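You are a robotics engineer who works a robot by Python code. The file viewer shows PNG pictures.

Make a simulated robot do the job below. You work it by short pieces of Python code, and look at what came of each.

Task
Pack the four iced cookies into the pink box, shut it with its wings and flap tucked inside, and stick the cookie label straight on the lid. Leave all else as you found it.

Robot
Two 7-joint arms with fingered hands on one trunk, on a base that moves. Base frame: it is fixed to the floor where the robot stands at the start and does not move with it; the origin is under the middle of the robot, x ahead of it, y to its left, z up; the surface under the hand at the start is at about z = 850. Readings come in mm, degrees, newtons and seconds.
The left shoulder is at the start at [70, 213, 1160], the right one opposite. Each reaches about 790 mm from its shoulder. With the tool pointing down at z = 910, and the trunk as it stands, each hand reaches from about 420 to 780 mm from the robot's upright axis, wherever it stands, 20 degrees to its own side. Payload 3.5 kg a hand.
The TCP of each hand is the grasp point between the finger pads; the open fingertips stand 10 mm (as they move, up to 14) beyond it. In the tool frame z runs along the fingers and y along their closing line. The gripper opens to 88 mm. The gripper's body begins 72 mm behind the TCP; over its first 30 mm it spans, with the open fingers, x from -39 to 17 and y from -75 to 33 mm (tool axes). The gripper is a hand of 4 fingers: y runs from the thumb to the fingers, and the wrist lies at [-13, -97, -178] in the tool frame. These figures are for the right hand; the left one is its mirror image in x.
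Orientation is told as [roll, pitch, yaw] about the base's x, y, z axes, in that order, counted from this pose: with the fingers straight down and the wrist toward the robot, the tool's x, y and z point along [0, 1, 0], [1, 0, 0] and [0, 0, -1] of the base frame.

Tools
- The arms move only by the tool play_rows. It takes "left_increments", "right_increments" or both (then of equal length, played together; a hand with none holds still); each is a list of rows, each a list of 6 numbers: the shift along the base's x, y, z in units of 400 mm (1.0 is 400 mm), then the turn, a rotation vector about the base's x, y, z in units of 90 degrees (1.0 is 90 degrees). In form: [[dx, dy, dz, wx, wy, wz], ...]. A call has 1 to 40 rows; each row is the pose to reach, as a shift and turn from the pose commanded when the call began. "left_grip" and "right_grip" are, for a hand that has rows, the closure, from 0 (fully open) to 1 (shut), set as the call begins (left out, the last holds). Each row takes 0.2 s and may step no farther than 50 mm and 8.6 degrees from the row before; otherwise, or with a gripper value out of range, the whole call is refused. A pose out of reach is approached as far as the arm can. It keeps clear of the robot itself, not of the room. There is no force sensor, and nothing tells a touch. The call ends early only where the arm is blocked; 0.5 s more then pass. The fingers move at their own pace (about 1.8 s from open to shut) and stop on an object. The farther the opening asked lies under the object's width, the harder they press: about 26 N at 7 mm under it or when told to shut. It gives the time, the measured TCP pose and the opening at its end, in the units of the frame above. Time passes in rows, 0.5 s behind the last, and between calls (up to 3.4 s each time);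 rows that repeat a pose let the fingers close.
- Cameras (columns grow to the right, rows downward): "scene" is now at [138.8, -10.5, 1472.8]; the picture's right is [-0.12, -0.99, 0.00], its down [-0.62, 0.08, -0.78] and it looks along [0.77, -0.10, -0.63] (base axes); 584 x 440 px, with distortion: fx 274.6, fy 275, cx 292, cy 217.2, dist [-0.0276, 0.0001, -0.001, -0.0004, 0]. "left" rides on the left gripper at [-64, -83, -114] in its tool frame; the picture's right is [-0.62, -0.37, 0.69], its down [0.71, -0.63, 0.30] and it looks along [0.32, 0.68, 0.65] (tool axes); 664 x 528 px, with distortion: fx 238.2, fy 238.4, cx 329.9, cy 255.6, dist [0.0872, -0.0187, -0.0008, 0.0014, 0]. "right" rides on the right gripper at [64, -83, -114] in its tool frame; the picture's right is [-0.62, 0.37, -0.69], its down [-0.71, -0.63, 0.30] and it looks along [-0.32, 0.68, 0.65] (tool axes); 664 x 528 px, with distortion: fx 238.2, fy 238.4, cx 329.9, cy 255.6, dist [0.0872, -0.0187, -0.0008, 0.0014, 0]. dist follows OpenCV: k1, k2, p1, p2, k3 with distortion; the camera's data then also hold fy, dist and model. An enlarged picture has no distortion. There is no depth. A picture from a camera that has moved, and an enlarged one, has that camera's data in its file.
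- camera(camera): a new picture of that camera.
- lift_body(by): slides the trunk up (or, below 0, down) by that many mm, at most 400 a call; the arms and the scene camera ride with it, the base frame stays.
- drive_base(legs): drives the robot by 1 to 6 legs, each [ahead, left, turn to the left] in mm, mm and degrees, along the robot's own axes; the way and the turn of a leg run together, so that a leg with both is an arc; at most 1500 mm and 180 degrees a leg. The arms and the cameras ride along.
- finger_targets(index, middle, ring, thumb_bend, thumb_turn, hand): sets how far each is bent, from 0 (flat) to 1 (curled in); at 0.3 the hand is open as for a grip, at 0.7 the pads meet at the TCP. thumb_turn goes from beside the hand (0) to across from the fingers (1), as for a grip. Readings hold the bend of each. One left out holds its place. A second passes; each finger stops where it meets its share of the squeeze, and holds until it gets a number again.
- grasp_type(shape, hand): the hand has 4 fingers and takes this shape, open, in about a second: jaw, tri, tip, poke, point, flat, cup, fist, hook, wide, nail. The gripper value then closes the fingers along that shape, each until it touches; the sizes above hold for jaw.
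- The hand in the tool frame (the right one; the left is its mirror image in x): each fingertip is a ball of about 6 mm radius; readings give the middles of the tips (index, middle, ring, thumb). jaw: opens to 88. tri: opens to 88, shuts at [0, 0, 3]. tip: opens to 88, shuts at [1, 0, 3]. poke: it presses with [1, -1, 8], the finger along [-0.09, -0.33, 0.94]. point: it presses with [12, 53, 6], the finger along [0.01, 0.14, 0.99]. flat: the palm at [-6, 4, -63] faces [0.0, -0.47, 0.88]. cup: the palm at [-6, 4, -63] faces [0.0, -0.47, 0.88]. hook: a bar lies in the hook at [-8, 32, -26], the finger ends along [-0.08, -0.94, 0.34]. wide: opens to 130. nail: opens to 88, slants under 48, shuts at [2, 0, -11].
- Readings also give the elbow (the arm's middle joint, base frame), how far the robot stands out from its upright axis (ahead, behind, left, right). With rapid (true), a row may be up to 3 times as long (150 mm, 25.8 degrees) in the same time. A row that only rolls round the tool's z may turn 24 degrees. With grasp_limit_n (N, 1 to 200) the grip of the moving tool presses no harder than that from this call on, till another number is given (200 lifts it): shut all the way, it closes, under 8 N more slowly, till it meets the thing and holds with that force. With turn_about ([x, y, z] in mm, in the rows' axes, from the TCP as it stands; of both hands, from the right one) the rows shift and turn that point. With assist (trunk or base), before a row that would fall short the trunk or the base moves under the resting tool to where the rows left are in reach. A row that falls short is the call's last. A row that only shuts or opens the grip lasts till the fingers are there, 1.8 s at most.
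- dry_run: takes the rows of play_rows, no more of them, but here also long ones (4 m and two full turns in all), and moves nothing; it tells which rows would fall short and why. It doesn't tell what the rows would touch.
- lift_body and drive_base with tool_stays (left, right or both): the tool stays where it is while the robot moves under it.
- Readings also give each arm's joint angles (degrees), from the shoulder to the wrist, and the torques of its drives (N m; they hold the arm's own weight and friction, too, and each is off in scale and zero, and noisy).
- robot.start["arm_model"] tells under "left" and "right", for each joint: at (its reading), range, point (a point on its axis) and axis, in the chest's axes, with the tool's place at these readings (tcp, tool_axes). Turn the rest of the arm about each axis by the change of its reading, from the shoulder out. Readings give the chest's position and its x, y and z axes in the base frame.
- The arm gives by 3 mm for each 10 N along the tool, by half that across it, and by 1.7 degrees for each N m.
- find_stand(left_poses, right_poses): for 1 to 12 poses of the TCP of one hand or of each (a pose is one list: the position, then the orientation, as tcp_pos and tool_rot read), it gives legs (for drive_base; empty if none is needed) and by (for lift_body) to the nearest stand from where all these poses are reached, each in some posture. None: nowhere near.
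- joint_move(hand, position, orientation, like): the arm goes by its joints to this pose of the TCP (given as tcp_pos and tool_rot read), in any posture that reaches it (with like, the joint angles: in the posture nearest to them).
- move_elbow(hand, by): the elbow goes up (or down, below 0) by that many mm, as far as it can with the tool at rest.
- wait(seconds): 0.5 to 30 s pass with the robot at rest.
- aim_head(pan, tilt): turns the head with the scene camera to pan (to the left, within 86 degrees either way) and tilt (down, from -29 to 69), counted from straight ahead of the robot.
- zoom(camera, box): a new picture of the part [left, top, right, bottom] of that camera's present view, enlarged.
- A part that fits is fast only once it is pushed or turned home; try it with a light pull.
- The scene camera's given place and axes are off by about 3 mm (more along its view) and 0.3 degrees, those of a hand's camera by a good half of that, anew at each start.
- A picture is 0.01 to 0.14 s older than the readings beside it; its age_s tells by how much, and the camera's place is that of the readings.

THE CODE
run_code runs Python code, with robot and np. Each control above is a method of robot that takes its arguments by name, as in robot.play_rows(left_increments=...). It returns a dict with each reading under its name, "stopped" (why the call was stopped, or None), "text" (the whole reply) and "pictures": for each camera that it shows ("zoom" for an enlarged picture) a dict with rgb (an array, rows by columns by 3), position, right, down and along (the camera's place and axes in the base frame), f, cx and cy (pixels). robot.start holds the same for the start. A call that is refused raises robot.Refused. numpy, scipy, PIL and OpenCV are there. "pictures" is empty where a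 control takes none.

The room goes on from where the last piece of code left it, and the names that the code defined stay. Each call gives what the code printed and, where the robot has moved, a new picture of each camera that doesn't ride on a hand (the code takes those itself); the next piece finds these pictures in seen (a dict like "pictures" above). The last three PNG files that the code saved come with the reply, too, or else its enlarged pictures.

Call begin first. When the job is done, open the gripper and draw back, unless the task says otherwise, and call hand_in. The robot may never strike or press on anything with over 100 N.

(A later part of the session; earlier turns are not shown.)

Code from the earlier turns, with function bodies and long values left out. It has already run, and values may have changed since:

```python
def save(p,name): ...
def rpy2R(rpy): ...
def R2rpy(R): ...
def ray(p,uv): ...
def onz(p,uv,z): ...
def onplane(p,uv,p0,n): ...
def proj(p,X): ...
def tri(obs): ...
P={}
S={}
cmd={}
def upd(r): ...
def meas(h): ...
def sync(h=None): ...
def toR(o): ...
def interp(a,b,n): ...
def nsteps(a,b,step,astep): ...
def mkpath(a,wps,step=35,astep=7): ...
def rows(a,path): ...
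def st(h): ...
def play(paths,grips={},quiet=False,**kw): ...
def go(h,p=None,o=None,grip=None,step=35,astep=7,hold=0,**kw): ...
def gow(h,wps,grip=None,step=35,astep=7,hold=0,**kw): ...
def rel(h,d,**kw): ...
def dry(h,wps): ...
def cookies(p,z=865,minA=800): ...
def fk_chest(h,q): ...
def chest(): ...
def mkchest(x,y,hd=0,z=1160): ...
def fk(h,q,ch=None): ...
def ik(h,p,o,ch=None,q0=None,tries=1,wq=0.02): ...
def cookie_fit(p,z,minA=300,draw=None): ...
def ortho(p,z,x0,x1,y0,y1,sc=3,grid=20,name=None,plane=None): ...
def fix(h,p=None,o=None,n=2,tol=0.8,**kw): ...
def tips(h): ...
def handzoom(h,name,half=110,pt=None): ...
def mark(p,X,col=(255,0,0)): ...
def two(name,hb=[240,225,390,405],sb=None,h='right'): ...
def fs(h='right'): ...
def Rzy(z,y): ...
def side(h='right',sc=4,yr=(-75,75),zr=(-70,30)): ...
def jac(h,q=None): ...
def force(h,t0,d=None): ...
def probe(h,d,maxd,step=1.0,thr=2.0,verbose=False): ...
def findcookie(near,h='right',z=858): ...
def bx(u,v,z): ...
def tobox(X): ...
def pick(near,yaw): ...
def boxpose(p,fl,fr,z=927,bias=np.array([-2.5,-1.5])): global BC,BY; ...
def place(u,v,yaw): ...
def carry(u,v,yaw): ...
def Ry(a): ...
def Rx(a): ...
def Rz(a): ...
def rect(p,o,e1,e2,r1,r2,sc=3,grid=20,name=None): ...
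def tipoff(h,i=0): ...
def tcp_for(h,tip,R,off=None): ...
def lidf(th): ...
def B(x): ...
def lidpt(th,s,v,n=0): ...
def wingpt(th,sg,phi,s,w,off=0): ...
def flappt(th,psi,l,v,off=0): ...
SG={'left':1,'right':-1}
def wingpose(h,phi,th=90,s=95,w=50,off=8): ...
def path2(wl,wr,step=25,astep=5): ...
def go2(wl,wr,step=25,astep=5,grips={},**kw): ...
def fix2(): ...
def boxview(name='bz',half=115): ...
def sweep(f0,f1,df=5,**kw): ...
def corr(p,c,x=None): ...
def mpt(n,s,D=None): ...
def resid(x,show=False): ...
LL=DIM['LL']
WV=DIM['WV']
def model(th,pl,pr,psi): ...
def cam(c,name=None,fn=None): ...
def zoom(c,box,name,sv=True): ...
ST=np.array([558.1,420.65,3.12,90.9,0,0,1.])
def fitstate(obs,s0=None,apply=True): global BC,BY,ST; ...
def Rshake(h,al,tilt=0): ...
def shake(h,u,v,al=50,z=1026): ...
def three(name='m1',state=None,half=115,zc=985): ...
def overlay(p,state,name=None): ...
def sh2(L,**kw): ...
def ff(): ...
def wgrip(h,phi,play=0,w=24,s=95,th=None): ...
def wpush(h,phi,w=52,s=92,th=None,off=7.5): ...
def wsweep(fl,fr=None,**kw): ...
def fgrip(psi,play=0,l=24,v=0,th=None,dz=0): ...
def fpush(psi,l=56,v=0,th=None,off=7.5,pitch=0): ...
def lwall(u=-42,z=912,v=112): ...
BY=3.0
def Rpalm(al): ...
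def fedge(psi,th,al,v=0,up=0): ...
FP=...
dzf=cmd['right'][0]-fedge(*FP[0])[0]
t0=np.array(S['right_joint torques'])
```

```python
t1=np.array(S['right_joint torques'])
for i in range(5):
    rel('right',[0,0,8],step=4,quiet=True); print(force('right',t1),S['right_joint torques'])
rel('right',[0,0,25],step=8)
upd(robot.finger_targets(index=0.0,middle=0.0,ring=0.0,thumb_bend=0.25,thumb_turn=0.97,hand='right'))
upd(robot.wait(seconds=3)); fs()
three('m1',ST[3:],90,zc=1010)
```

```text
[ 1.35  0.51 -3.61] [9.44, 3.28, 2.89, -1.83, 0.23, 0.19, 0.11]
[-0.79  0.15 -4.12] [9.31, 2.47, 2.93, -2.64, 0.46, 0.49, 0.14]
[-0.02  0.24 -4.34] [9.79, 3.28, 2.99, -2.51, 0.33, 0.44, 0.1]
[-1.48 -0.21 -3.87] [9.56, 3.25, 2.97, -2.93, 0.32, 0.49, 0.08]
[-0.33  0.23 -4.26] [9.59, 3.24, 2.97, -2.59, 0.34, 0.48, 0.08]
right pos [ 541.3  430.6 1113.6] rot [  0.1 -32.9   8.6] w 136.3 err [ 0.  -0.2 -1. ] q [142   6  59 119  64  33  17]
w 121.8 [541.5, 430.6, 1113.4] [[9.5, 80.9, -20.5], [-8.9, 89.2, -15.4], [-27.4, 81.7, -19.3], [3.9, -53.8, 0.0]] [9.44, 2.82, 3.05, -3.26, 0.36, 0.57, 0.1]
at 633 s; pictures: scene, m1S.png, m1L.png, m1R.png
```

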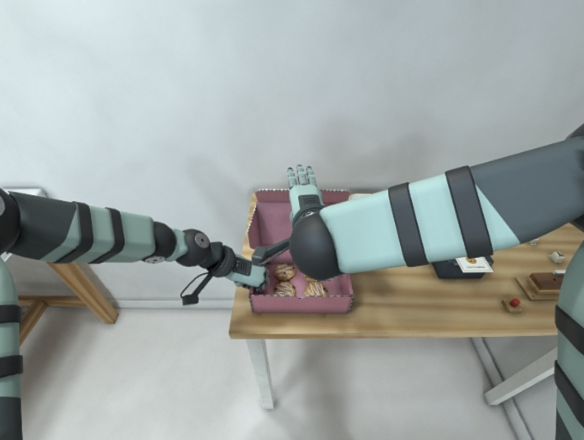

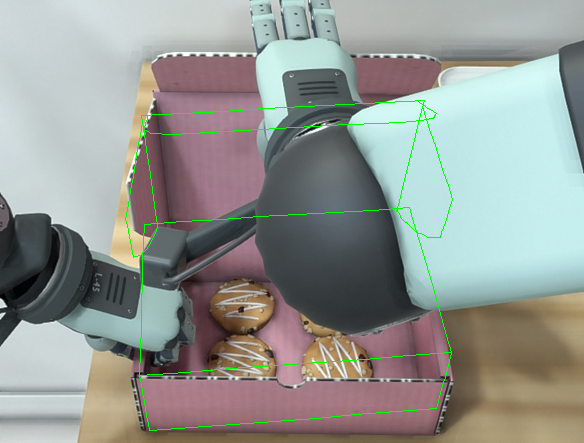

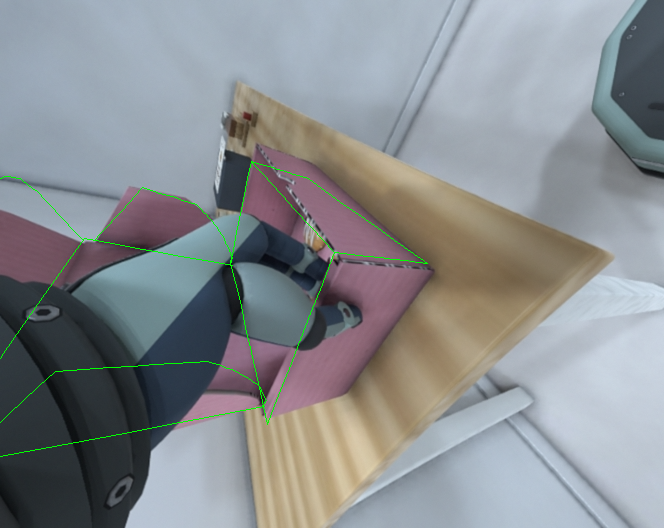

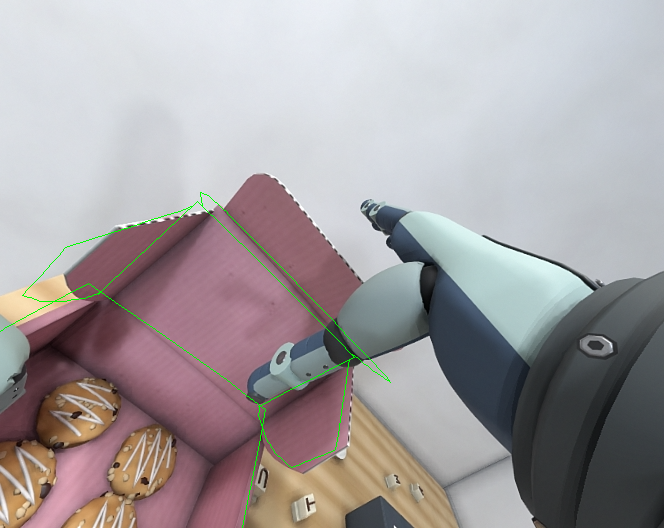

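```python
fitstate({'S':dict(FL=(133,378),FR=(451,379),FLb=(142,432),FRb=(437,434),lidL=(153,93),fL=(181,55),fR=(413,58),wL=(127,188),wL2=(135,229)),'L':dict(FL=(338,260),FLb=(432,268),wR=(130,187)),'R':dict(wR=(348,444),wR2=(305,472),wL=(117,226),lidL=(218,207))},s0=[555,422,3,87,78,78,30])
def fpalm(psi,th,al,v=-5,up=0):
    R=Rpalm(al); return tcp_for('right',B(flappt(th,psi,71,v,0))+[0,0,up],R,[-9,40,-44]),R
FP=[(ST[6],ST[3],42)]+[(p,90,np.interp(p,[30,100],[42,39])) for p in (38,46,54,62,70,78,86,94,103)]
dry('right',[fpalm(*FP[0],up=14)]+[fpalm(*x) for x in FP])
assert go('right',*fpalm(*FP[0],up=14),step=8,astep=3); fix('right',n=1); t0=np.array(S['right_joint torques'])
hit,log=probe('right',[0,0,-1],24,step=1.5,thr=1.2); print(log)
dzf=cmd['right'][0]-fpalm(*FP[0])[0]; print(dzf)
three('m1',ST[3:],90,zc=1010)
```

```text
state x,y,yaw,lid,wingL,wingR,flap [549.6 421.3   3.2  91.9  78.5  80.5  33.8] res [2.1 1.3 1.4 1.5 1.8 2.4 1.7 2.3 3.  1.7 1.1 5.3 0.7 2.3 0.2 3.3]
right hand would fall short: row 6, 7, 8, 9, 10, 11 (row 6: the arm would meet the robot's body; short by 6.0 mm and 0.0 degrees; another posture of the arm reaches the last pose; with assist the robot looks for a place from which the rows are in reach)
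right fingertips at the last pose, as now bent (base frame): [[597.0, 438.0, 1076.0], [607.0, 419.0, 1079.0], [601.0, 400.0, 1076.0], [529.0, 428.0, 958.0]]
right pos [ 596.7  427.6 1087.5] rot [  0.4 -47.7   2.9] w 122.9 err [ 1.  -0.2 -2.8] q [133  -8  47 109  72  50  36]
right pos [ 596.6  429.  1092. ] rot [ -0.4 -48.1   3.5] w 122.9 err [0.9 1.2 1.7] q [133  -8  47 109  73  50  36]
[(1.5, 1090.6, -0.1), (3.0, 1088.8, -0.0), (4.5, 1086.8, -0.1), (6.0, 1086.0, -0.2), (7.5, 1084.9, 0.5), (9.0, 1083.9, 0.4), (10.5, 1082.2, 0.2), (12.0, 1078.9, 0.0), (13.5, 1077.5, -0.1), (15.0, 1075.5, 0.4), (16.5, 1074.8, 0.4), (18.0, 1074.8, 1.0), (19.5, 1072.9, 2.3)]
[ 0.   0.  -5.5]
at 643 s; pictures: scene, m1S.png, m1L.png, m1R.png
```

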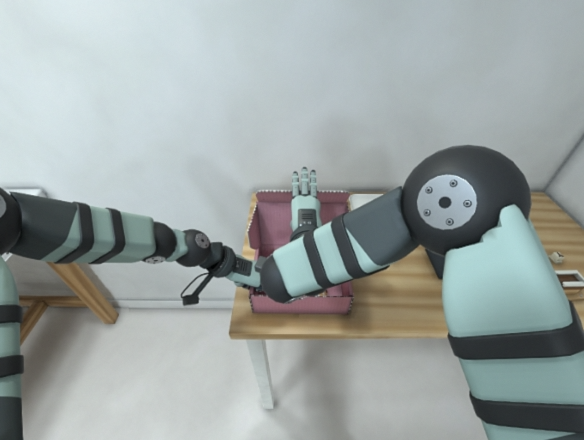

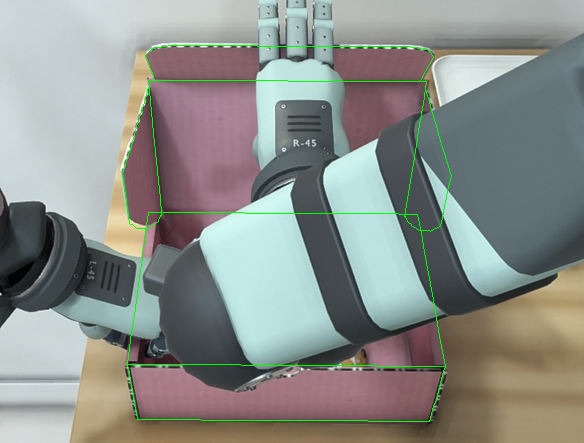

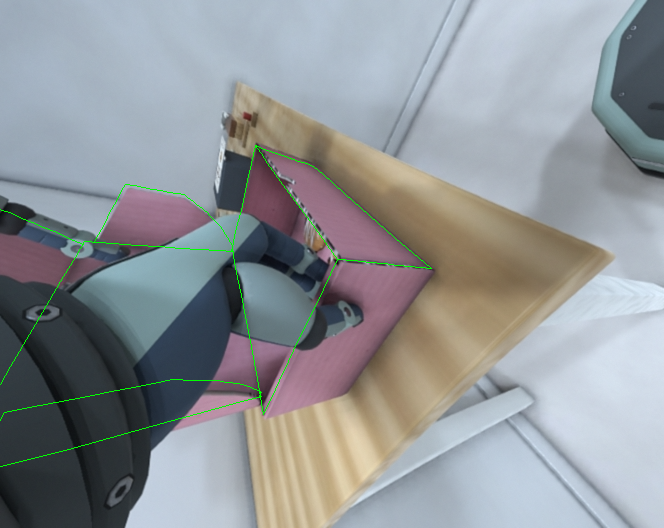

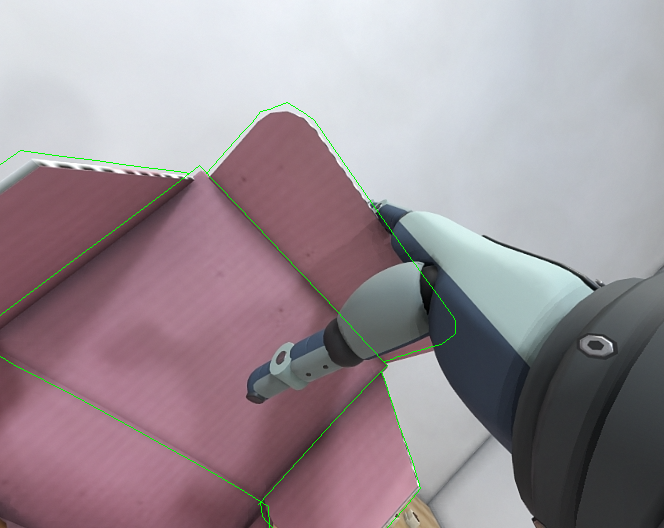

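```python
print(S['right_elbow'],S['left_elbow'])
for v,a0,a1 in ((-5,42,39),(-35,42,39),(-5,42,50),(-35,42,48),(-50,42,42)):
    print(v,a0,a1,end=': ')
    L=[fpalm(p,90,np.interp(p,[30,100],[a0,a1]),v) for p in (38,46,54,62,70,78,86,94,103)]
    r=robot.dry_run(right_increments=rows(cmd['right'],[(p+dzf,R) for p,R in L])); print(r['text'].split('\n')[0][:170])
```

```text
[317.0, 290.0, 1331.1] [297.6, 745.3, 1300.5]
-5 42 39: right hand would fall short: row 4, 5, 6, 7, 8, 9 (row 4: the arm would meet the robot's body; short by 11.0 mm and 0.0 degrees; another posture of the arm reaches the la
-35 42 39: right hand would fall short: row 4, 5, 6, 7, 8, 9 (row 4: the arm would meet the robot's body; short by 7.0 mm and 0.0 degrees; another posture of the arm reaches the las
-5 42 50: every row is in reach
-35 42 48: every row is in reach
-50 42 42: right hand would fall short: row 5, 6, 7, 8, 9 (row 5: the arm would meet the robot's body; short by 4.0 mm and 0.0 degrees; another posture of the arm reaches the last p
at 643 s; pictures: scene
```

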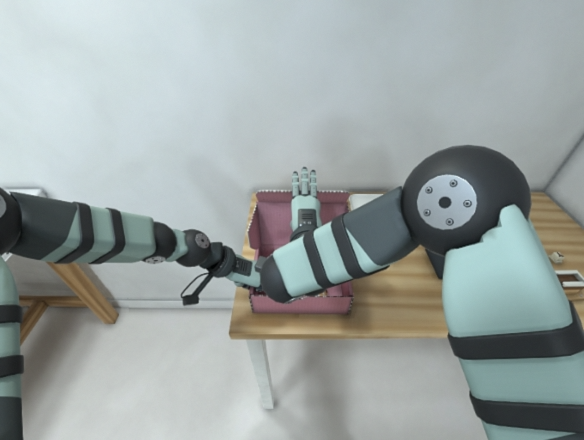

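```python
dzf=np.array([0,0,-4.])
def fp(p): 
    q,R=fpalm(p,90,np.interp(p,[30,100],[42,50]),-5); return q+dzf,R
for ps in (38,46,54,62,70,78):
    assert go('right',*fp(ps),step=3,astep=1.5,quiet=True); print(ps,force('right',t0),S['right_bend'][:3])
three('m1',(90,78,80,78),90,zc=1010)
```

```text
38 [-1.91  0.64  1.78] [0.0, 0.0, 0.0]
46 [-3.39  0.3   4.47] [0.0, 0.0, 0.0]
54 [-2.56  1.11  5.33] [0.04, 0.0, 0.02]
62 [-1.57  2.09  4.97] [0.0, 0.0, 0.0]
70 [-2.85  0.48  5.28] [0.0, 0.0, 0.0]
78 [0.89 0.32 3.11] [0.05, 0.0, 0.0]
at 652 s; pictures: scene, m1S.png, m1L.png, m1R.png
```

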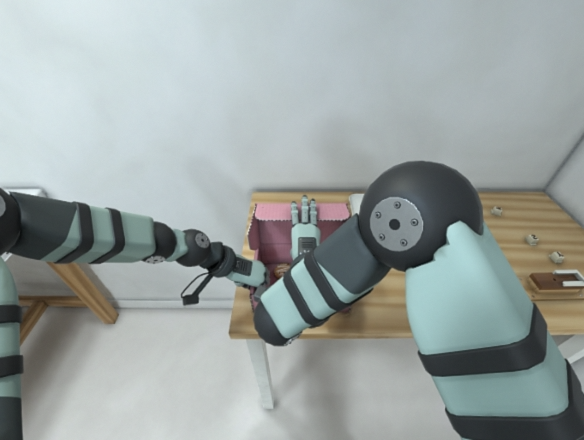

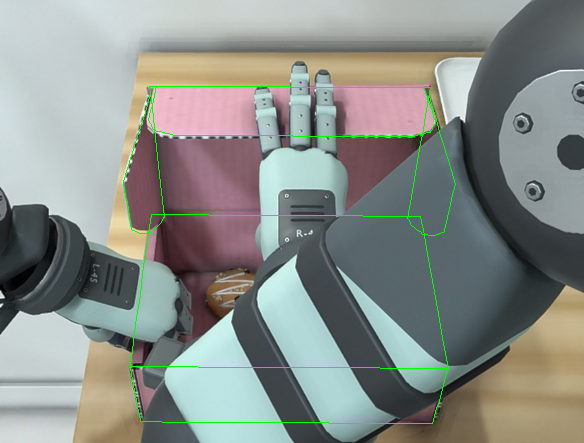

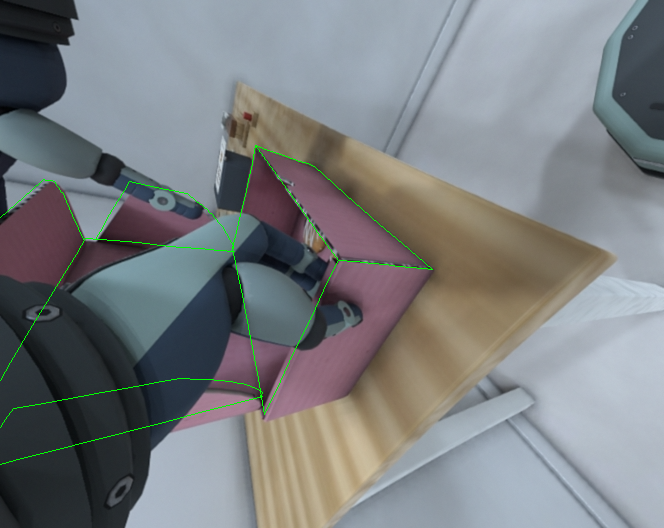

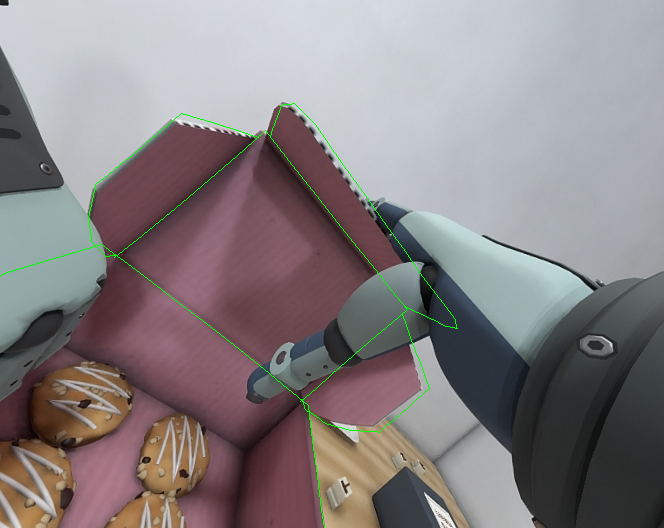

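```python
r=dry('right',[fp(p) for p in (86,94,100)])
if 'every row' in r['text']:
    for ps in (86,93,100):
        assert go('right',*fp(ps),step=3,astep=1.5,quiet=True); print(ps,force('right',t0),S['right_bend'][:3])
    three('m1',(90,78,80,100),90,zc=1010)
st('right'); print(S['right_elbow'])
```

```text
every row is in reach
right fingertips at the last pose, as now bent (base frame): [[597.0, 440.0, 1064.0], [607.0, 420.0, 1072.0], [601.0, 401.0, 1068.0], [509.0, 427.0, 967.0]]
86 [-0.96  1.9   3.46] [0.03, 0.0, 0.0]
93 [-0.72  0.96  3.48] [0.0, 0.0, 0.0]
100 [-1.    2.23  7.08] [0.0, 0.0, 0.0]
right pos [ 548.9  425.4 1004.8] rot [ -0.2 -40.9   3.5] w 124.5 err [-1.2  0.1  5.3] q [127 -18  42 115  81  48  56]
[315.2, 324.4, 1306.1]
at 656 s; pictures: scene, m1S.png, m1L.png, m1R.png
```

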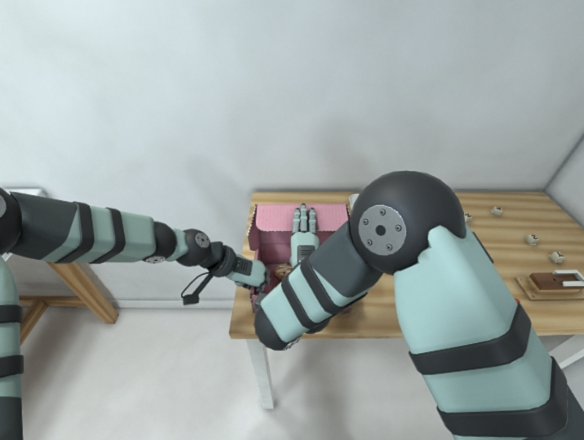

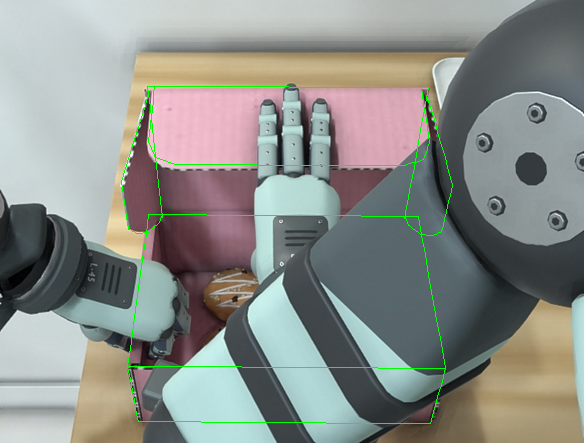

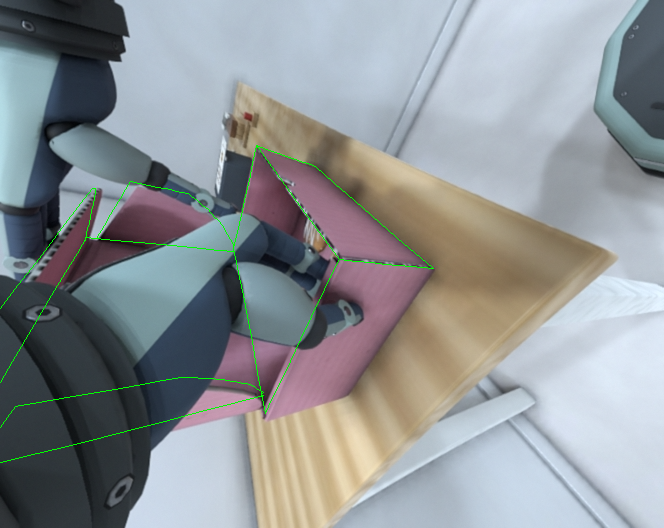

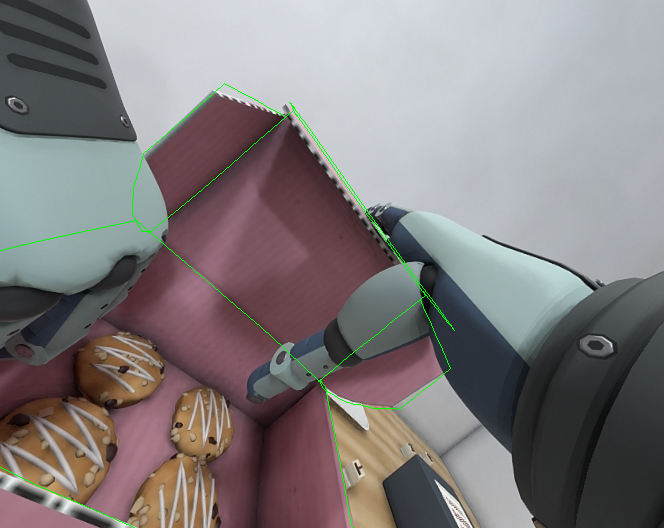

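```python
for ps in (93,86,78,70,62):
    assert go('right',*fp(ps),step=3,astep=1.5,quiet=True); print(ps,force('right',t0))
p0=cmd['right'][0]
wp=[(p0+[-25,-15,35],Rpalm(52)),(p0+[-45,-70,70],Rpalm(58)),(p0+[-45,-200,90],Rz(15)@Rpalm(60))]
dry('right',wp)
assert gow('right',wp,step=12,astep=3)
three('m1',(90,78,80,68),90,zc=1010)
```

```text
93 [-0.35  2.38  4.19]
86 [0.85 1.58 0.94]
78 [0.18 1.81 0.89]
70 [0.56 2.09 0.45]
62 [-1.12  1.2   0.94]
every row is in reach
right fingertips at the last pose, as now bent (base frame): [[570.0, 254.0, 1195.0], [585.0, 239.0, 1196.0], [582.0, 219.0, 1197.0], [471.0, 215.0, 1110.0]]
right pos [ 517.1  224.9 1137. ] rot [ -0.1 -30.5  18.3] w 121.2 err [ 0.3 -1.1  1.9] q [156  68  47 134  43  22 -44]
at 668 s; pictures: scene, m1S.png, m1L.png, m1R.png
```

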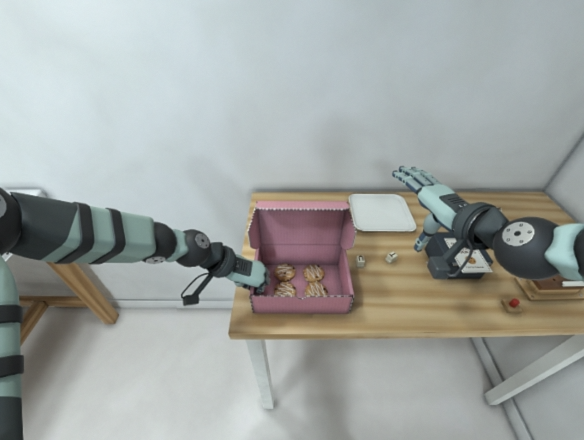

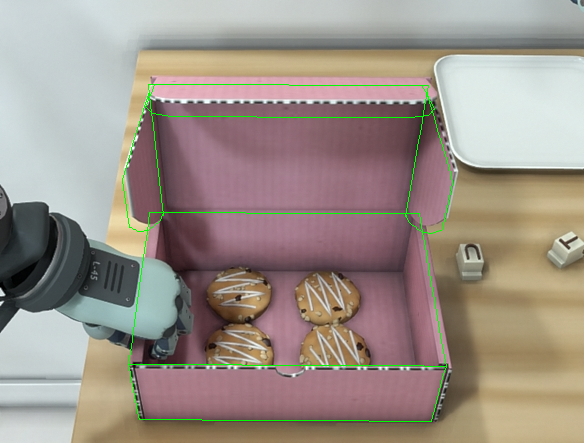

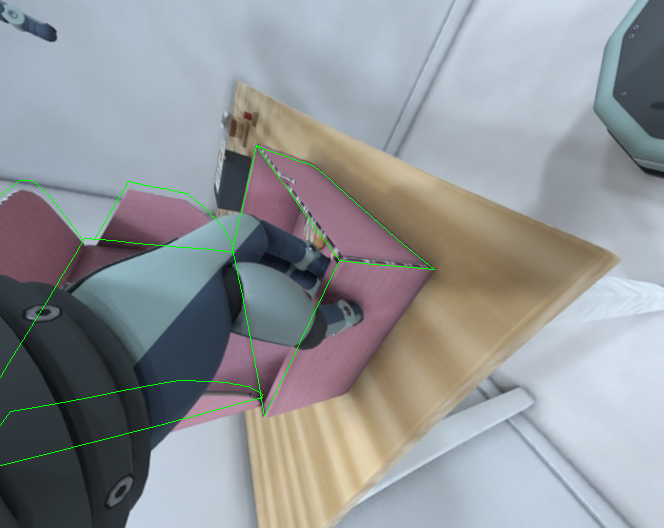

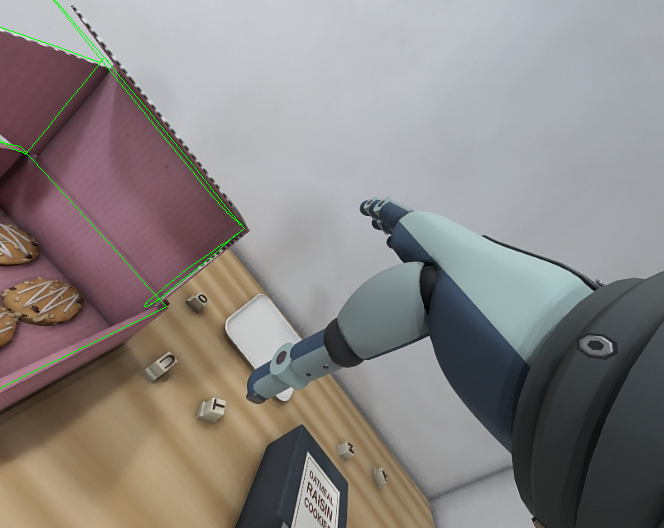

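```python
p0,R=cmd['left']
go('left',p0+[0,0,1.5],R,quiet=True)
play({'left':[cmd['left']]*5},{'left':0.55},grasp_limit_n=200)
assert gow('left',[(p0+[-10,0,55],R),(bx(-70,230,1020),Rz(BY)@Ry(-10)@rpy2R([0,-35,-90]))],step=12,astep=4)
upd(robot.grasp_type(shape='jaw',hand='right'))
three('m1',(93,78,80,67),90,zc=1000)
```

```text
left pos [501.9 527.6 911.5] rot [ 16.1   0.2 -90.8] w 39.5 err [-0.3 -0.  -0.4] q [ 126   22   23  104   -8  -17 -103]
left pos [ 467.3  645.4 1019.5] rot [ 12.1 -34.2 -93.8] w 39.5 err [ 0.3 -1.7 -0.5] q [127  58  24  94 -27 -58 -99]
at 677 s; pictures: scene, m1S.png, m1L.png, m1R.png
```

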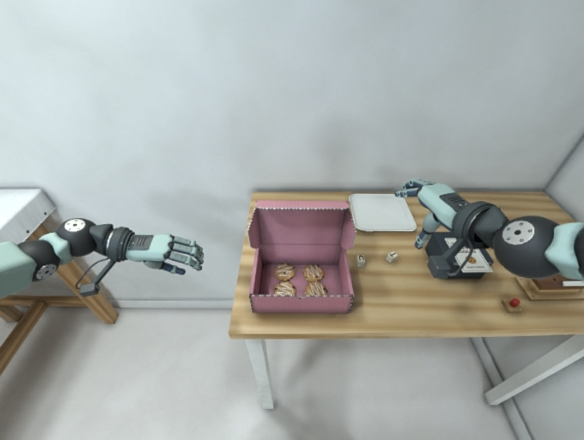

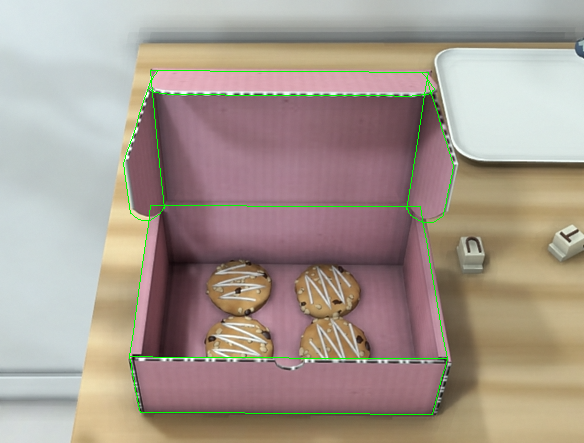

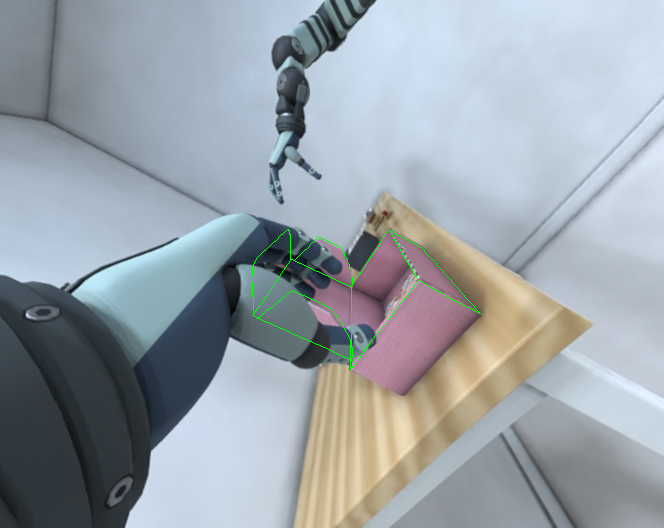

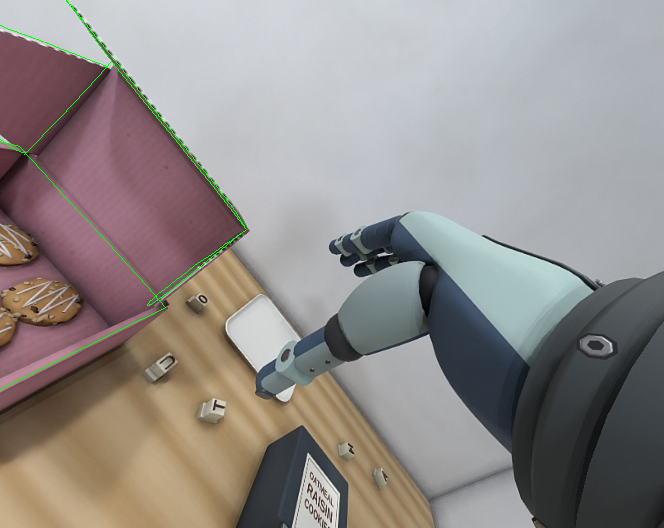

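```python
fitstate({'S':dict(FL=(131,359),FR=(451,361),FLb=(141,413),FRb=(437,415),lidL=(150,71),lidR=(431,73),fL=(181,93),fR=(405,95),wL=(125,163),wR=(458,165),wL2=(133,210),wR2=(448,211)),'L':dict(FL=(418,281),FLb=(480,313),BLb=(404,395)),'R':dict(lidR=(248,230),BR=(166,307),lidL=(111,64))},s0=[549.6,421.3,3.2,93,78,80,67])
GA=25
def lidgrip(h,th,psi=68,phi=94,out=0,up=0,lt=20):
    sg=SG[h]; a,n=lidf(th); f=np.radians(psi); xf=a*np.cos(f)+n*np.sin(f); m=a*np.sin(f)-n*np.cos(f); inn=np.array([0,-sg,0.])
    g=np.radians(GA); y=np.cos(g)*m+np.sin(g)*inn; z=-np.sin(g)*m+np.cos(g)*inn; Rb=Rzy(z,y)
    th_t=np.array([0,-34.2,2.6]); dm=7.5-68.4*np.cos(g)
    T=lidpt(th,LL,0)+xf*lt+m*dm; w=(T-lidpt(th,0,0))@n
    T=T+np.array([0,sg*(WV+8.5+w/np.tan(np.radians(phi))+out),0])+m*up
    return B(T)-Rz(BY)@Rb@th_t, Rz(BY)@Rb
for b in [(7,409,3.6,1160),(50,400,3.2,1160),(90,400,3.2,1160)]:
    ch=mkchest(*b); print(b)
    for h in SG:
        q0=[80,50,80,60,-20,-50,-60]
        for th,out in ((93,50),(93,0),(65,0),(35,0),(22,0),(22,50)):
            q,e=ik(h,*lidgrip(h,th,out=out),ch,q0=q0); q0=q; print('  ',h,th,out,q.round(0),round(e,1),[x.round(0) for x in fk(h,q,ch)[2][3::2]])
```

```text
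state x,y,yaw,lid,wingL,wingR,flap [549.1 419.6   3.2  93.3  78.   78.4  67.1] res [1.2 1.7 0.6 2.4 1.8 1.4 3.3 5.1 0.5 0.5 1.6 2.  2.3 0.8 0.3 0.6 1.4 2.1]
(7, 409, 3.6, 1160)
   left 93 50 [ 72.  35.  98.  47. -20. -75. -59.] 0.0 [array([ 299.,  785., 1085.]), array([ 588.,  772., 1046.])]
   left 93 0 [ 73.  32.  95.  52. -20. -67. -61.] 0.0 [array([ 307.,  774., 1086.]), array([ 591.,  722., 1046.])]
   left 65 0 [ 73.  42.  85.  71. -34. -62. -84.] 0.0 [array([ 276.,  816., 1088.]), array([ 538.,  719., 1026.])]
   left 35 0 [  73.   44.   70.   77.  -46.  -64. -114.] 0.0 [array([ 266.,  826., 1086.]), array([499., 717., 980.])]
   left 22 0 [  73.   43.   65.   75.  -52.  -65. -126.] 0.0 [array([ 269.,  820., 1079.]), array([491., 717., 955.])]
   left 22 50 [  67.   47.   74.   71.  -52.  -74. -122.] 0.0 [array([ 248.,  835., 1067.]), array([488., 767., 955.])]
   right 93 50 [ 71.  37. 102.  43. -17. -81. -60.] 0.0 [array([ 337.,   60., 1085.]), array([ 628.,   74., 1046.])]
   right 93 0 [ 72.  36.  98.  51. -18. -72. -61.] 0.0 [array([ 341.,   65., 1086.]), array([ 625.,  124., 1046.])]
   right 65 0 [ 70.  46.  89.  69. -33. -68. -83.] 0.0 [array([ 310.,   20., 1084.]), array([ 572.,  121., 1026.])]
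   right 35 0 [  70.   49.   75.   75.  -48.  -70. -111.] 0.0 [array([ 299.,    9., 1080.]), array([533., 118., 980.])]
   right 22 0 [  69.   47.   70.   72.  -54.  -72. -123.] 0.0 [array([ 301.,   15., 1072.]), array([524., 118., 955.])]
   right 22 50 [  61.   51.   84.   67.  -51.  -82. -120.] 0.0 [array([ 281.,    1., 1056.]), array([527.,  68., 955.])]
(50, 400, 3.2, 1160)
   left 93 50 [ 72.  47.  92.  66. -27. -67. -56.] 0.0 [array([ 307.,  822., 1092.]), array([ 588.,  772., 1046.])]
   left 93 0 [ 74.  43.  89.  70. -26. -59. -59.] 0.0 [array([ 320.,  811., 1096.]), array([ 591.,  722., 1046.])]
   left 65 0 [ 76.  51.  78.  85. -35. -57. -87.] 0.0 [array([ 292.,  840., 1104.]), array([ 538.,  719., 1026.])]
   left 35 0 [  77.   53.   64.   91.  -43.  -60. -122.] 0.0 [array([ 284.,  846., 1105.]), array([499., 717., 980.])]
   left 22 0 [  77.   51.   58.   89.  -46.  -61. -136.] 0.0 [array([ 289.,  841., 1100.]), array([491., 717., 955.])]
   left 22 50 [  73.   56.   64.   85.  -49.  -70. -131.] 0.0 [array([ 266.,  856., 1093.]), array([488., 767., 955.])]
   right 93 50 [ 71.  47.  94.  64. -26. -70. -56.] 0.0 [array([ 350.,    6., 1090.]), array([ 628.,   74., 1046.])]
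   right 93 0 [ 73.  45.  90.  69. -25. -62. -59.] 0.0 [array([ 359.,   17., 1094.]), array([ 625.,  124., 1046.])]
   right 65 0 [ 74.  53.  80.  84. -35. -60. -86.] 0.0 [array([ 333.,  -16., 1102.]), array([ 572.,  121., 1026.])]
   right 35 0 [  76.   55.   65.   89.  -44.  -63. -120.] 0.0 [array([ 326.,  -23., 1104.]), array([533., 118., 980.])]
   right 22 0 [  76.   53.   59.   88.  -48.  -64. -135.] 0.0 [array([ 330.,  -18., 1099.]), array([524., 118., 955.])]
   right 22 50 [  70.   57.   67.   83.  -50.  -73. -129.] 0.0 [array([ 309.,  -33., 1088.]), array([527.,  68., 955.])]
(90, 400, 3.2, 1160)
   left 93 50 [ 74.  55.  86.  80. -30. -61. -57.] 0.0 [array([ 318.,  851., 1105.]), array([ 588.,  772., 1046.])]
   left 93 0 [ 76.  51.  83.  84. -28. -53. -61.] 0.0 [array([ 334.,  839., 1108.]), array([ 591.,  722., 1046.])]
   left 65 0 [ 78.  58.  74.  97. -33. -53. -92.] 0.0 [array([ 306.,  861., 1116.]), array([ 538.,  719., 1026.])]
   left 35 0 [  80.   59.   60.  102.  -37.  -57. -130.] 0.0 [array([ 299.,  866., 1117.]), array([499., 717., 980.])]
   left 22 0 [  80.   57.   54.  100.  -39.  -59. -147.] 0.0 [array([ 306.,  861., 1113.]), array([491., 717., 955.])]
   left 22 50 [  78.   63.   57.   96.  -41.  -68. -142.] 0.0 [array([ 281.,  875., 1112.]), array([488., 767., 955.])]
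   right 93 50 [ 73.  56.  87.  78. -30. -63. -56.] 0.0 [array([ 364.,  -25., 1103.]), array([ 628.,   74., 1046.])]
   right 93 0 [ 76.  52.  84.  83. -28. -55. -60.] 0.0 [array([ 377.,  -13., 1107.]), array([ 625.,  124., 1046.])]
   right 65 0 [ 78.  59.  74.  96. -34. -55. -91.] 0.0 [array([ 351.,  -38., 1115.]), array([ 572.,  121., 1026.])]
   right 35 0 [  80.   61.   60.  101.  -37.  -59. -130.] 0.0 [array([ 344.,  -44., 1117.]), array([533., 118., 980.])]
   right 22 0 [  80.   59.   54.   99.  -39.  -61. -146.] 0.0 [array([ 351.,  -39., 1114.]), array([524., 118., 955.])]
   right 22 50 [  77.   64.   58.   95.  -42.  -70. -141.] 0.0 [array([ 328.,  -54., 1111.]), array([527.,  68., 955.])]
at 677 s; pictures: none, as the robot has not moved
```

```python
W={h:[(lidgrip(h,93.3,out=85,up=12)[0]+[-50,0,0],lidgrip(h,93.3)[1]),lidgrip(h,93.3,out=50,up=10)] for h in SG}
for h in SG: dry(h,W[h]+[lidgrip(h,t) for t in (93,75,55,35,22)])
assert go2(W['left'],W['right'],step=15,astep=4,grips={'left':0.36,'right':0.36})
fix2()
assert go2([lidgrip('left',93.3,out=16,up=7)],[lidgrip('right',93.3,out=16,up=7)],step=6)
fs('left');fs('right')
three('m1',ST[3:],90,zc=1000)
```

```text
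every row is in reach
left fingertips at the last pose, as now bent (base frame): [[466.0, 499.0, 966.0], [476.0, 499.0, 976.0], [485.0, 502.0, 987.0], [502.0, 524.0, 937.0]]
every row is in reach
right fingertips at the last pose, as now bent (base frame): [[459.0, 340.0, 983.0], [468.0, 341.0, 993.0], [477.0, 339.0, 1006.0], [529.0, 300.0, 923.0]]
left pos [ 598.1  570.7 1071.9] rot [-47.9 -55.1 -44.4] w 54.5 err [-0.6  0.4 -0.4] q [ 74  34  93  46 -33 -73 -47]
right pos [ 615.4  277.1 1073. ] rot [ 48.3 -55.4  50.3] w 57.2 err [0.2 1.7 0.7] q [ 71  33  99  36 -42 -83 -37]
left pos [ 598.7  569.6 1072. ] rot [-47.8 -55.1 -44.5] w 54.5 err [-0.  -0.7 -0.3] q [ 74  34  93  46 -33 -73 -47]
right pos [ 614.5  274.8 1071.8] rot [ 48.1 -54.9  50.8] w 57.2 err [-0.7 -0.6 -0.5] q [ 71  33  99  36 -41 -84 -38]
left pos [ 601.   536.2 1068.9] rot [-47.9 -55.1 -44.5] w 54.5 err [ 1.7 -0.1 -0.7] q [ 75  32  89  50 -34 -67 -48]
right pos [ 613.1  308.  1069.5] rot [ 48.3 -54.9  51. ] w 57.2 err [ 1.  -1.2 -0.1] q [ 73  33  92  41 -45 -76 -36]
w 54.5 [601.0, 536.2, 1068.9] [[-6.1, 33.8, 2.9], [8.7, 34.2, 2.8], [22.8, 34.5, -0.2], [0.1, -35.5, 1.9]] [17.96, 0.83, 7.0, 0.71, -0.82, 0.21, -0.01]
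w 57.2 [613.1, 308.0, 1069.5] [[5.8, 34.4, 3.0], [-8.5, 34.4, 2.7], [-23.0, 34.1, 0.9], [-0.2, -35.1, 2.7]] [14.83, 1.82, 4.13, 0.57, -0.94, 0.35, 0.05]
at 686 s; pictures: scene, m1S.png, m1L.png, m1R.png
```

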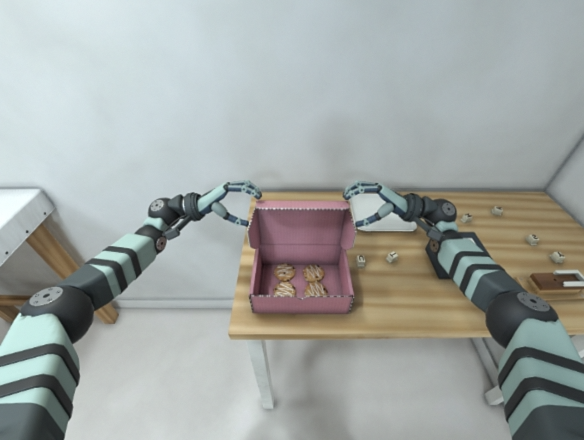

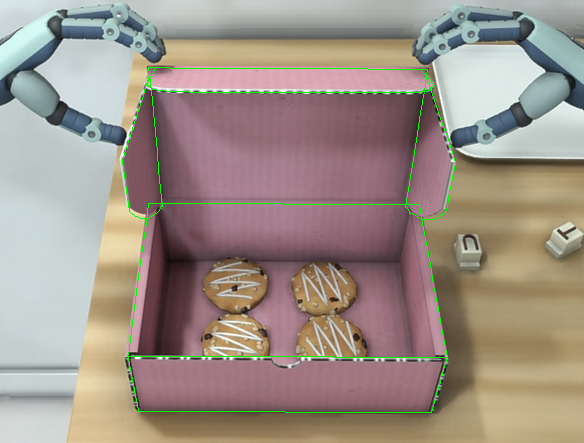

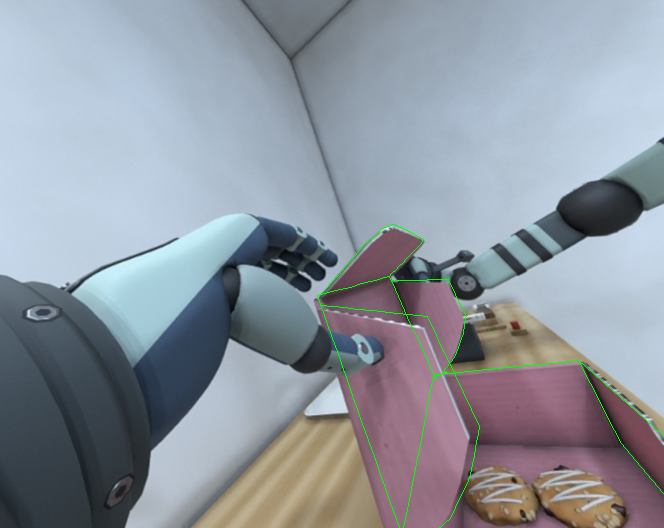

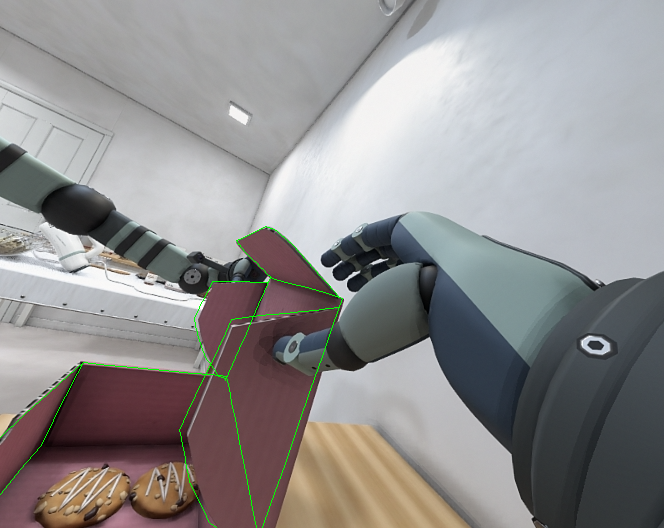

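```python
assert go2([lidgrip('left',93.3,out=0,up=2)],[lidgrip('right',93.3,out=0,up=2)],step=3)
def lidsweep(ths,**kw): return go2([lidgrip('left',t,**kw) for t in ths],[lidgrip('right',t,**kw) for t in ths],step=5,astep=2)
assert lidsweep([91,88,85,82,78],up=-1)
three('m1',(78,94,94,68),90,zc=1000)
```

```text
left pos [ 599.1  520.3 1064.7] rot [-47.8 -55.  -44.4] w 54.6 err [ 1.   0.1 -0.4] q [ 75  32  87  52 -34 -64 -49]
right pos [ 608.9  322.9 1066.1] rot [ 48.1 -54.9  50.9] w 54.4 err [-0.1 -2.2  1. ] q [ 73  33  88  44 -47 -72 -36]
left pos [ 563.3  517.7 1053.2] rot [-22.7 -63.1 -66.4] w 43.6 err [ 0.6 -0.5  0.7] q [ 77  38  79  63 -44 -60 -61]
right pos [ 573.5  322.  1054.9] rot [ 22.9 -63.1  72.5] w 54.1 err [-0.1 -1.1  2.4] q [ 75  38  77  53 -63 -65 -43]
at 691 s; pictures: scene, m1S.png, m1L.png, m1R.png
```

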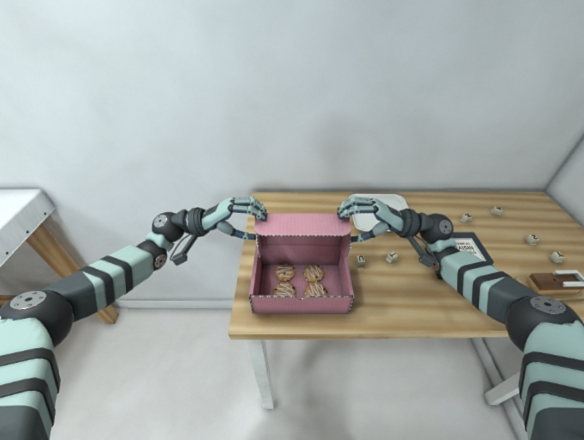

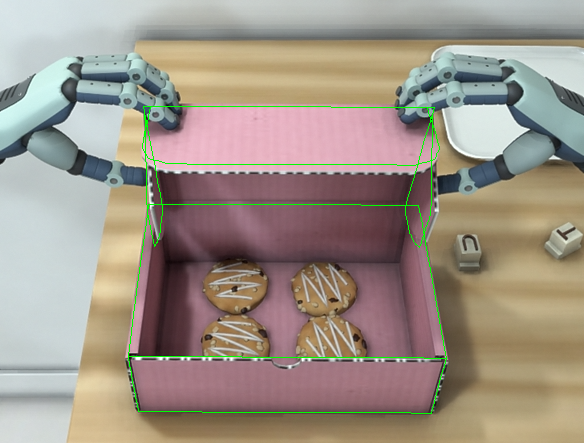

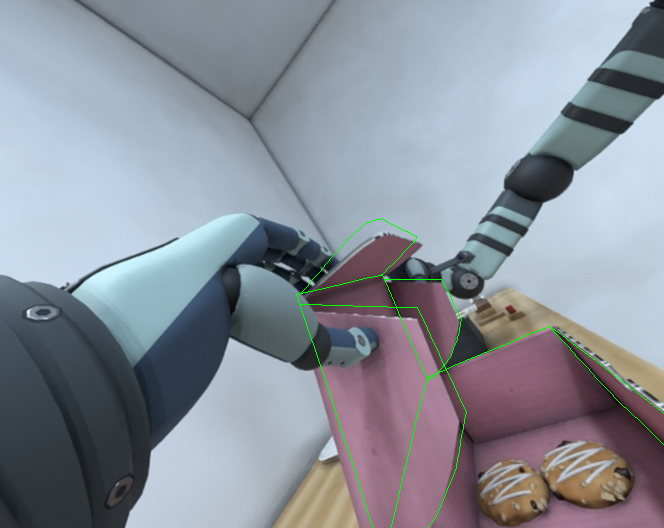

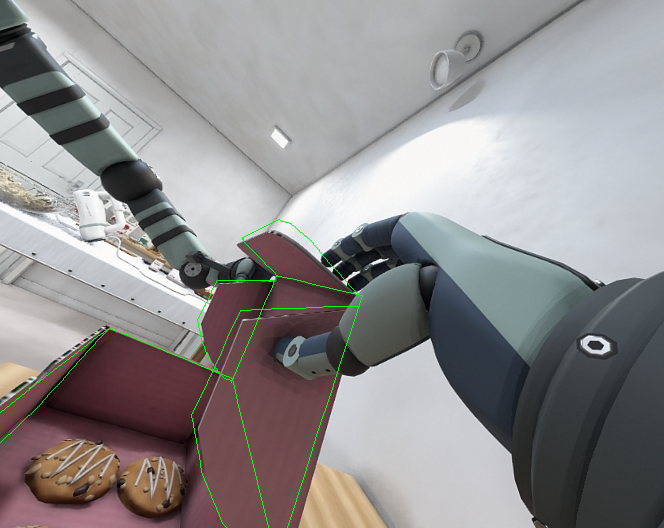

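```python
fs('left');fs('right')
assert lidsweep([74,70,66,62,58],up=0,out=-1)
fs('left');fs('right')
three('m1',(58,94,94,72),80,zc=970)
```

```text
w 43.6 [563.3, 517.7, 1053.2] [[-5.3, 26.5, 3.0], [8.7, 29.0, 3.1], [23.2, 27.8, -0.4], [0.0, -29.0, 2.0]] [15.03, 0.92, 6.24, 0.04, -0.52, -0.08, 0.05]
w 54.1 [573.5, 322.0, 1054.9] [[5.8, 34.4, 3.0], [-8.5, 34.4, 2.7], [-23.0, 34.1, 0.9], [-0.4, -35.3, 2.6]] [13.89, 1.11, 4.89, 0.09, -0.87, 0.42, 0.09]
left pos [ 525.3  514.  1028.8] rot [  22.9  -63.4 -107.6] w 44.2 err [ 1.3 -1.   1.2] q [ 78  41  68  72 -54 -58 -80]
right pos [ 535.1  320.8 1028.8] rot [-22.4 -63.3 113.3] w 56.0 err [ 0.3 -1.1  1.2] q [ 77  43  67  64 -69 -62 -66]
w 44.2 [525.3, 514.0, 1028.8] [[-5.3, 26.5, 3.0], [10.3, 28.2, 2.9], [23.2, 27.8, -0.4], [0.0, -30.0, 1.4]] [14.32, 0.21, 5.84, 0.24, -0.27, 0.07, -0.04]
w 56.0 [535.1, 320.8, 1028.8] [[5.8, 34.4, 3.0], [-8.5, 34.4, 2.7], [-23.0, 34.1, 0.9], [-0.7, -34.1, 3.3]] [12.2, 0.72, 5.26, -0.34, -0.97, 0.33, 0.14]
at 693 s; pictures: scene, m1S.png, m1L.png, m1R.png
```

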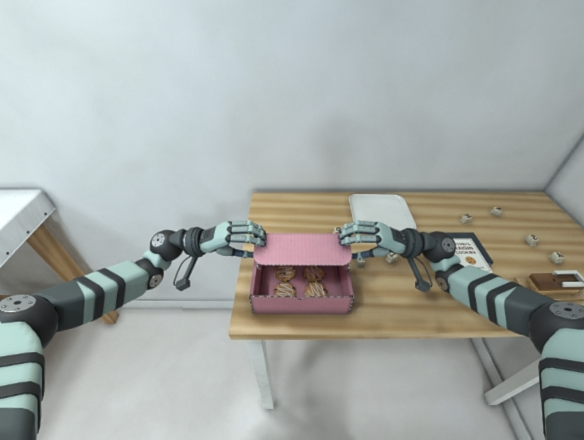

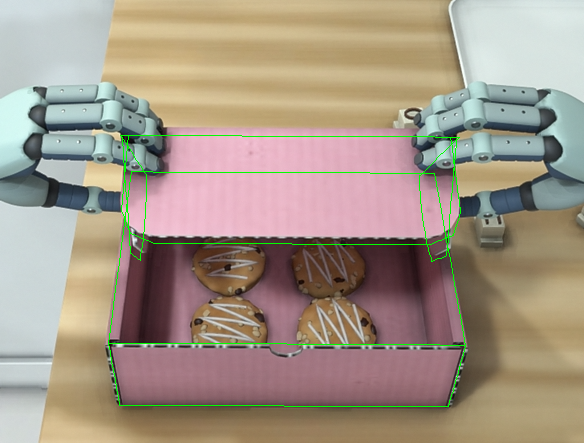

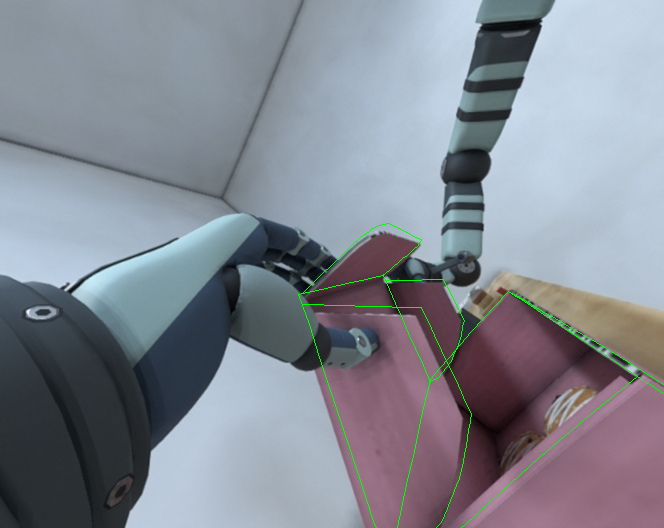

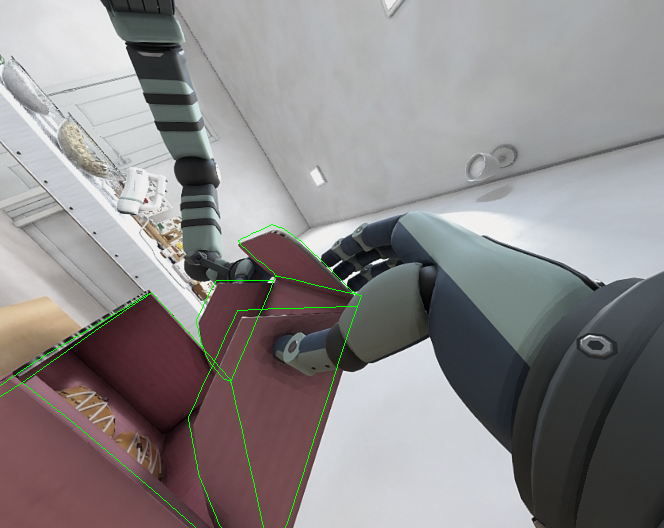

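```python
assert lidsweep([54,50,46,42,38],up=0,out=-0.5)
fs('left');fs('right')
three('m1',None,80,zc=950)
```

```text
left pos [496.9 513.9 991.4] rot [  53.4  -51.6 -133.3] w 44.0 err [ 0.7 -0.   1.4] q [  79   42   60   76  -59  -58 -102]
right pos [506.4 318.7 992.6] rot [-53.3 -51.7 139.8] w 56.8 err [-0.7 -1.2  2.6] q [ 76  45  60  70 -71 -64 -91]
w 44.0 [496.9, 513.9, 991.4] [[-5.3, 26.5, 3.0], [10.3, 28.2, 2.9], [23.2, 27.8, -0.4], [0.0, -30.0, 1.4]] [14.0, 0.17, 6.42, -1.02, -0.41, 0.21, 0.09]
w 56.8 [506.4, 318.7, 992.6] [[5.8, 34.4, 3.0], [-8.5, 34.4, 2.7], [-23.0, 34.1, 0.9], [0.7, -35.0, 2.1]] [12.25, 1.95, 4.53, 0.32, -0.96, 0.4, 0.05]
at 696 s; pictures: scene, m1S.png, m1L.png, m1R.png
```

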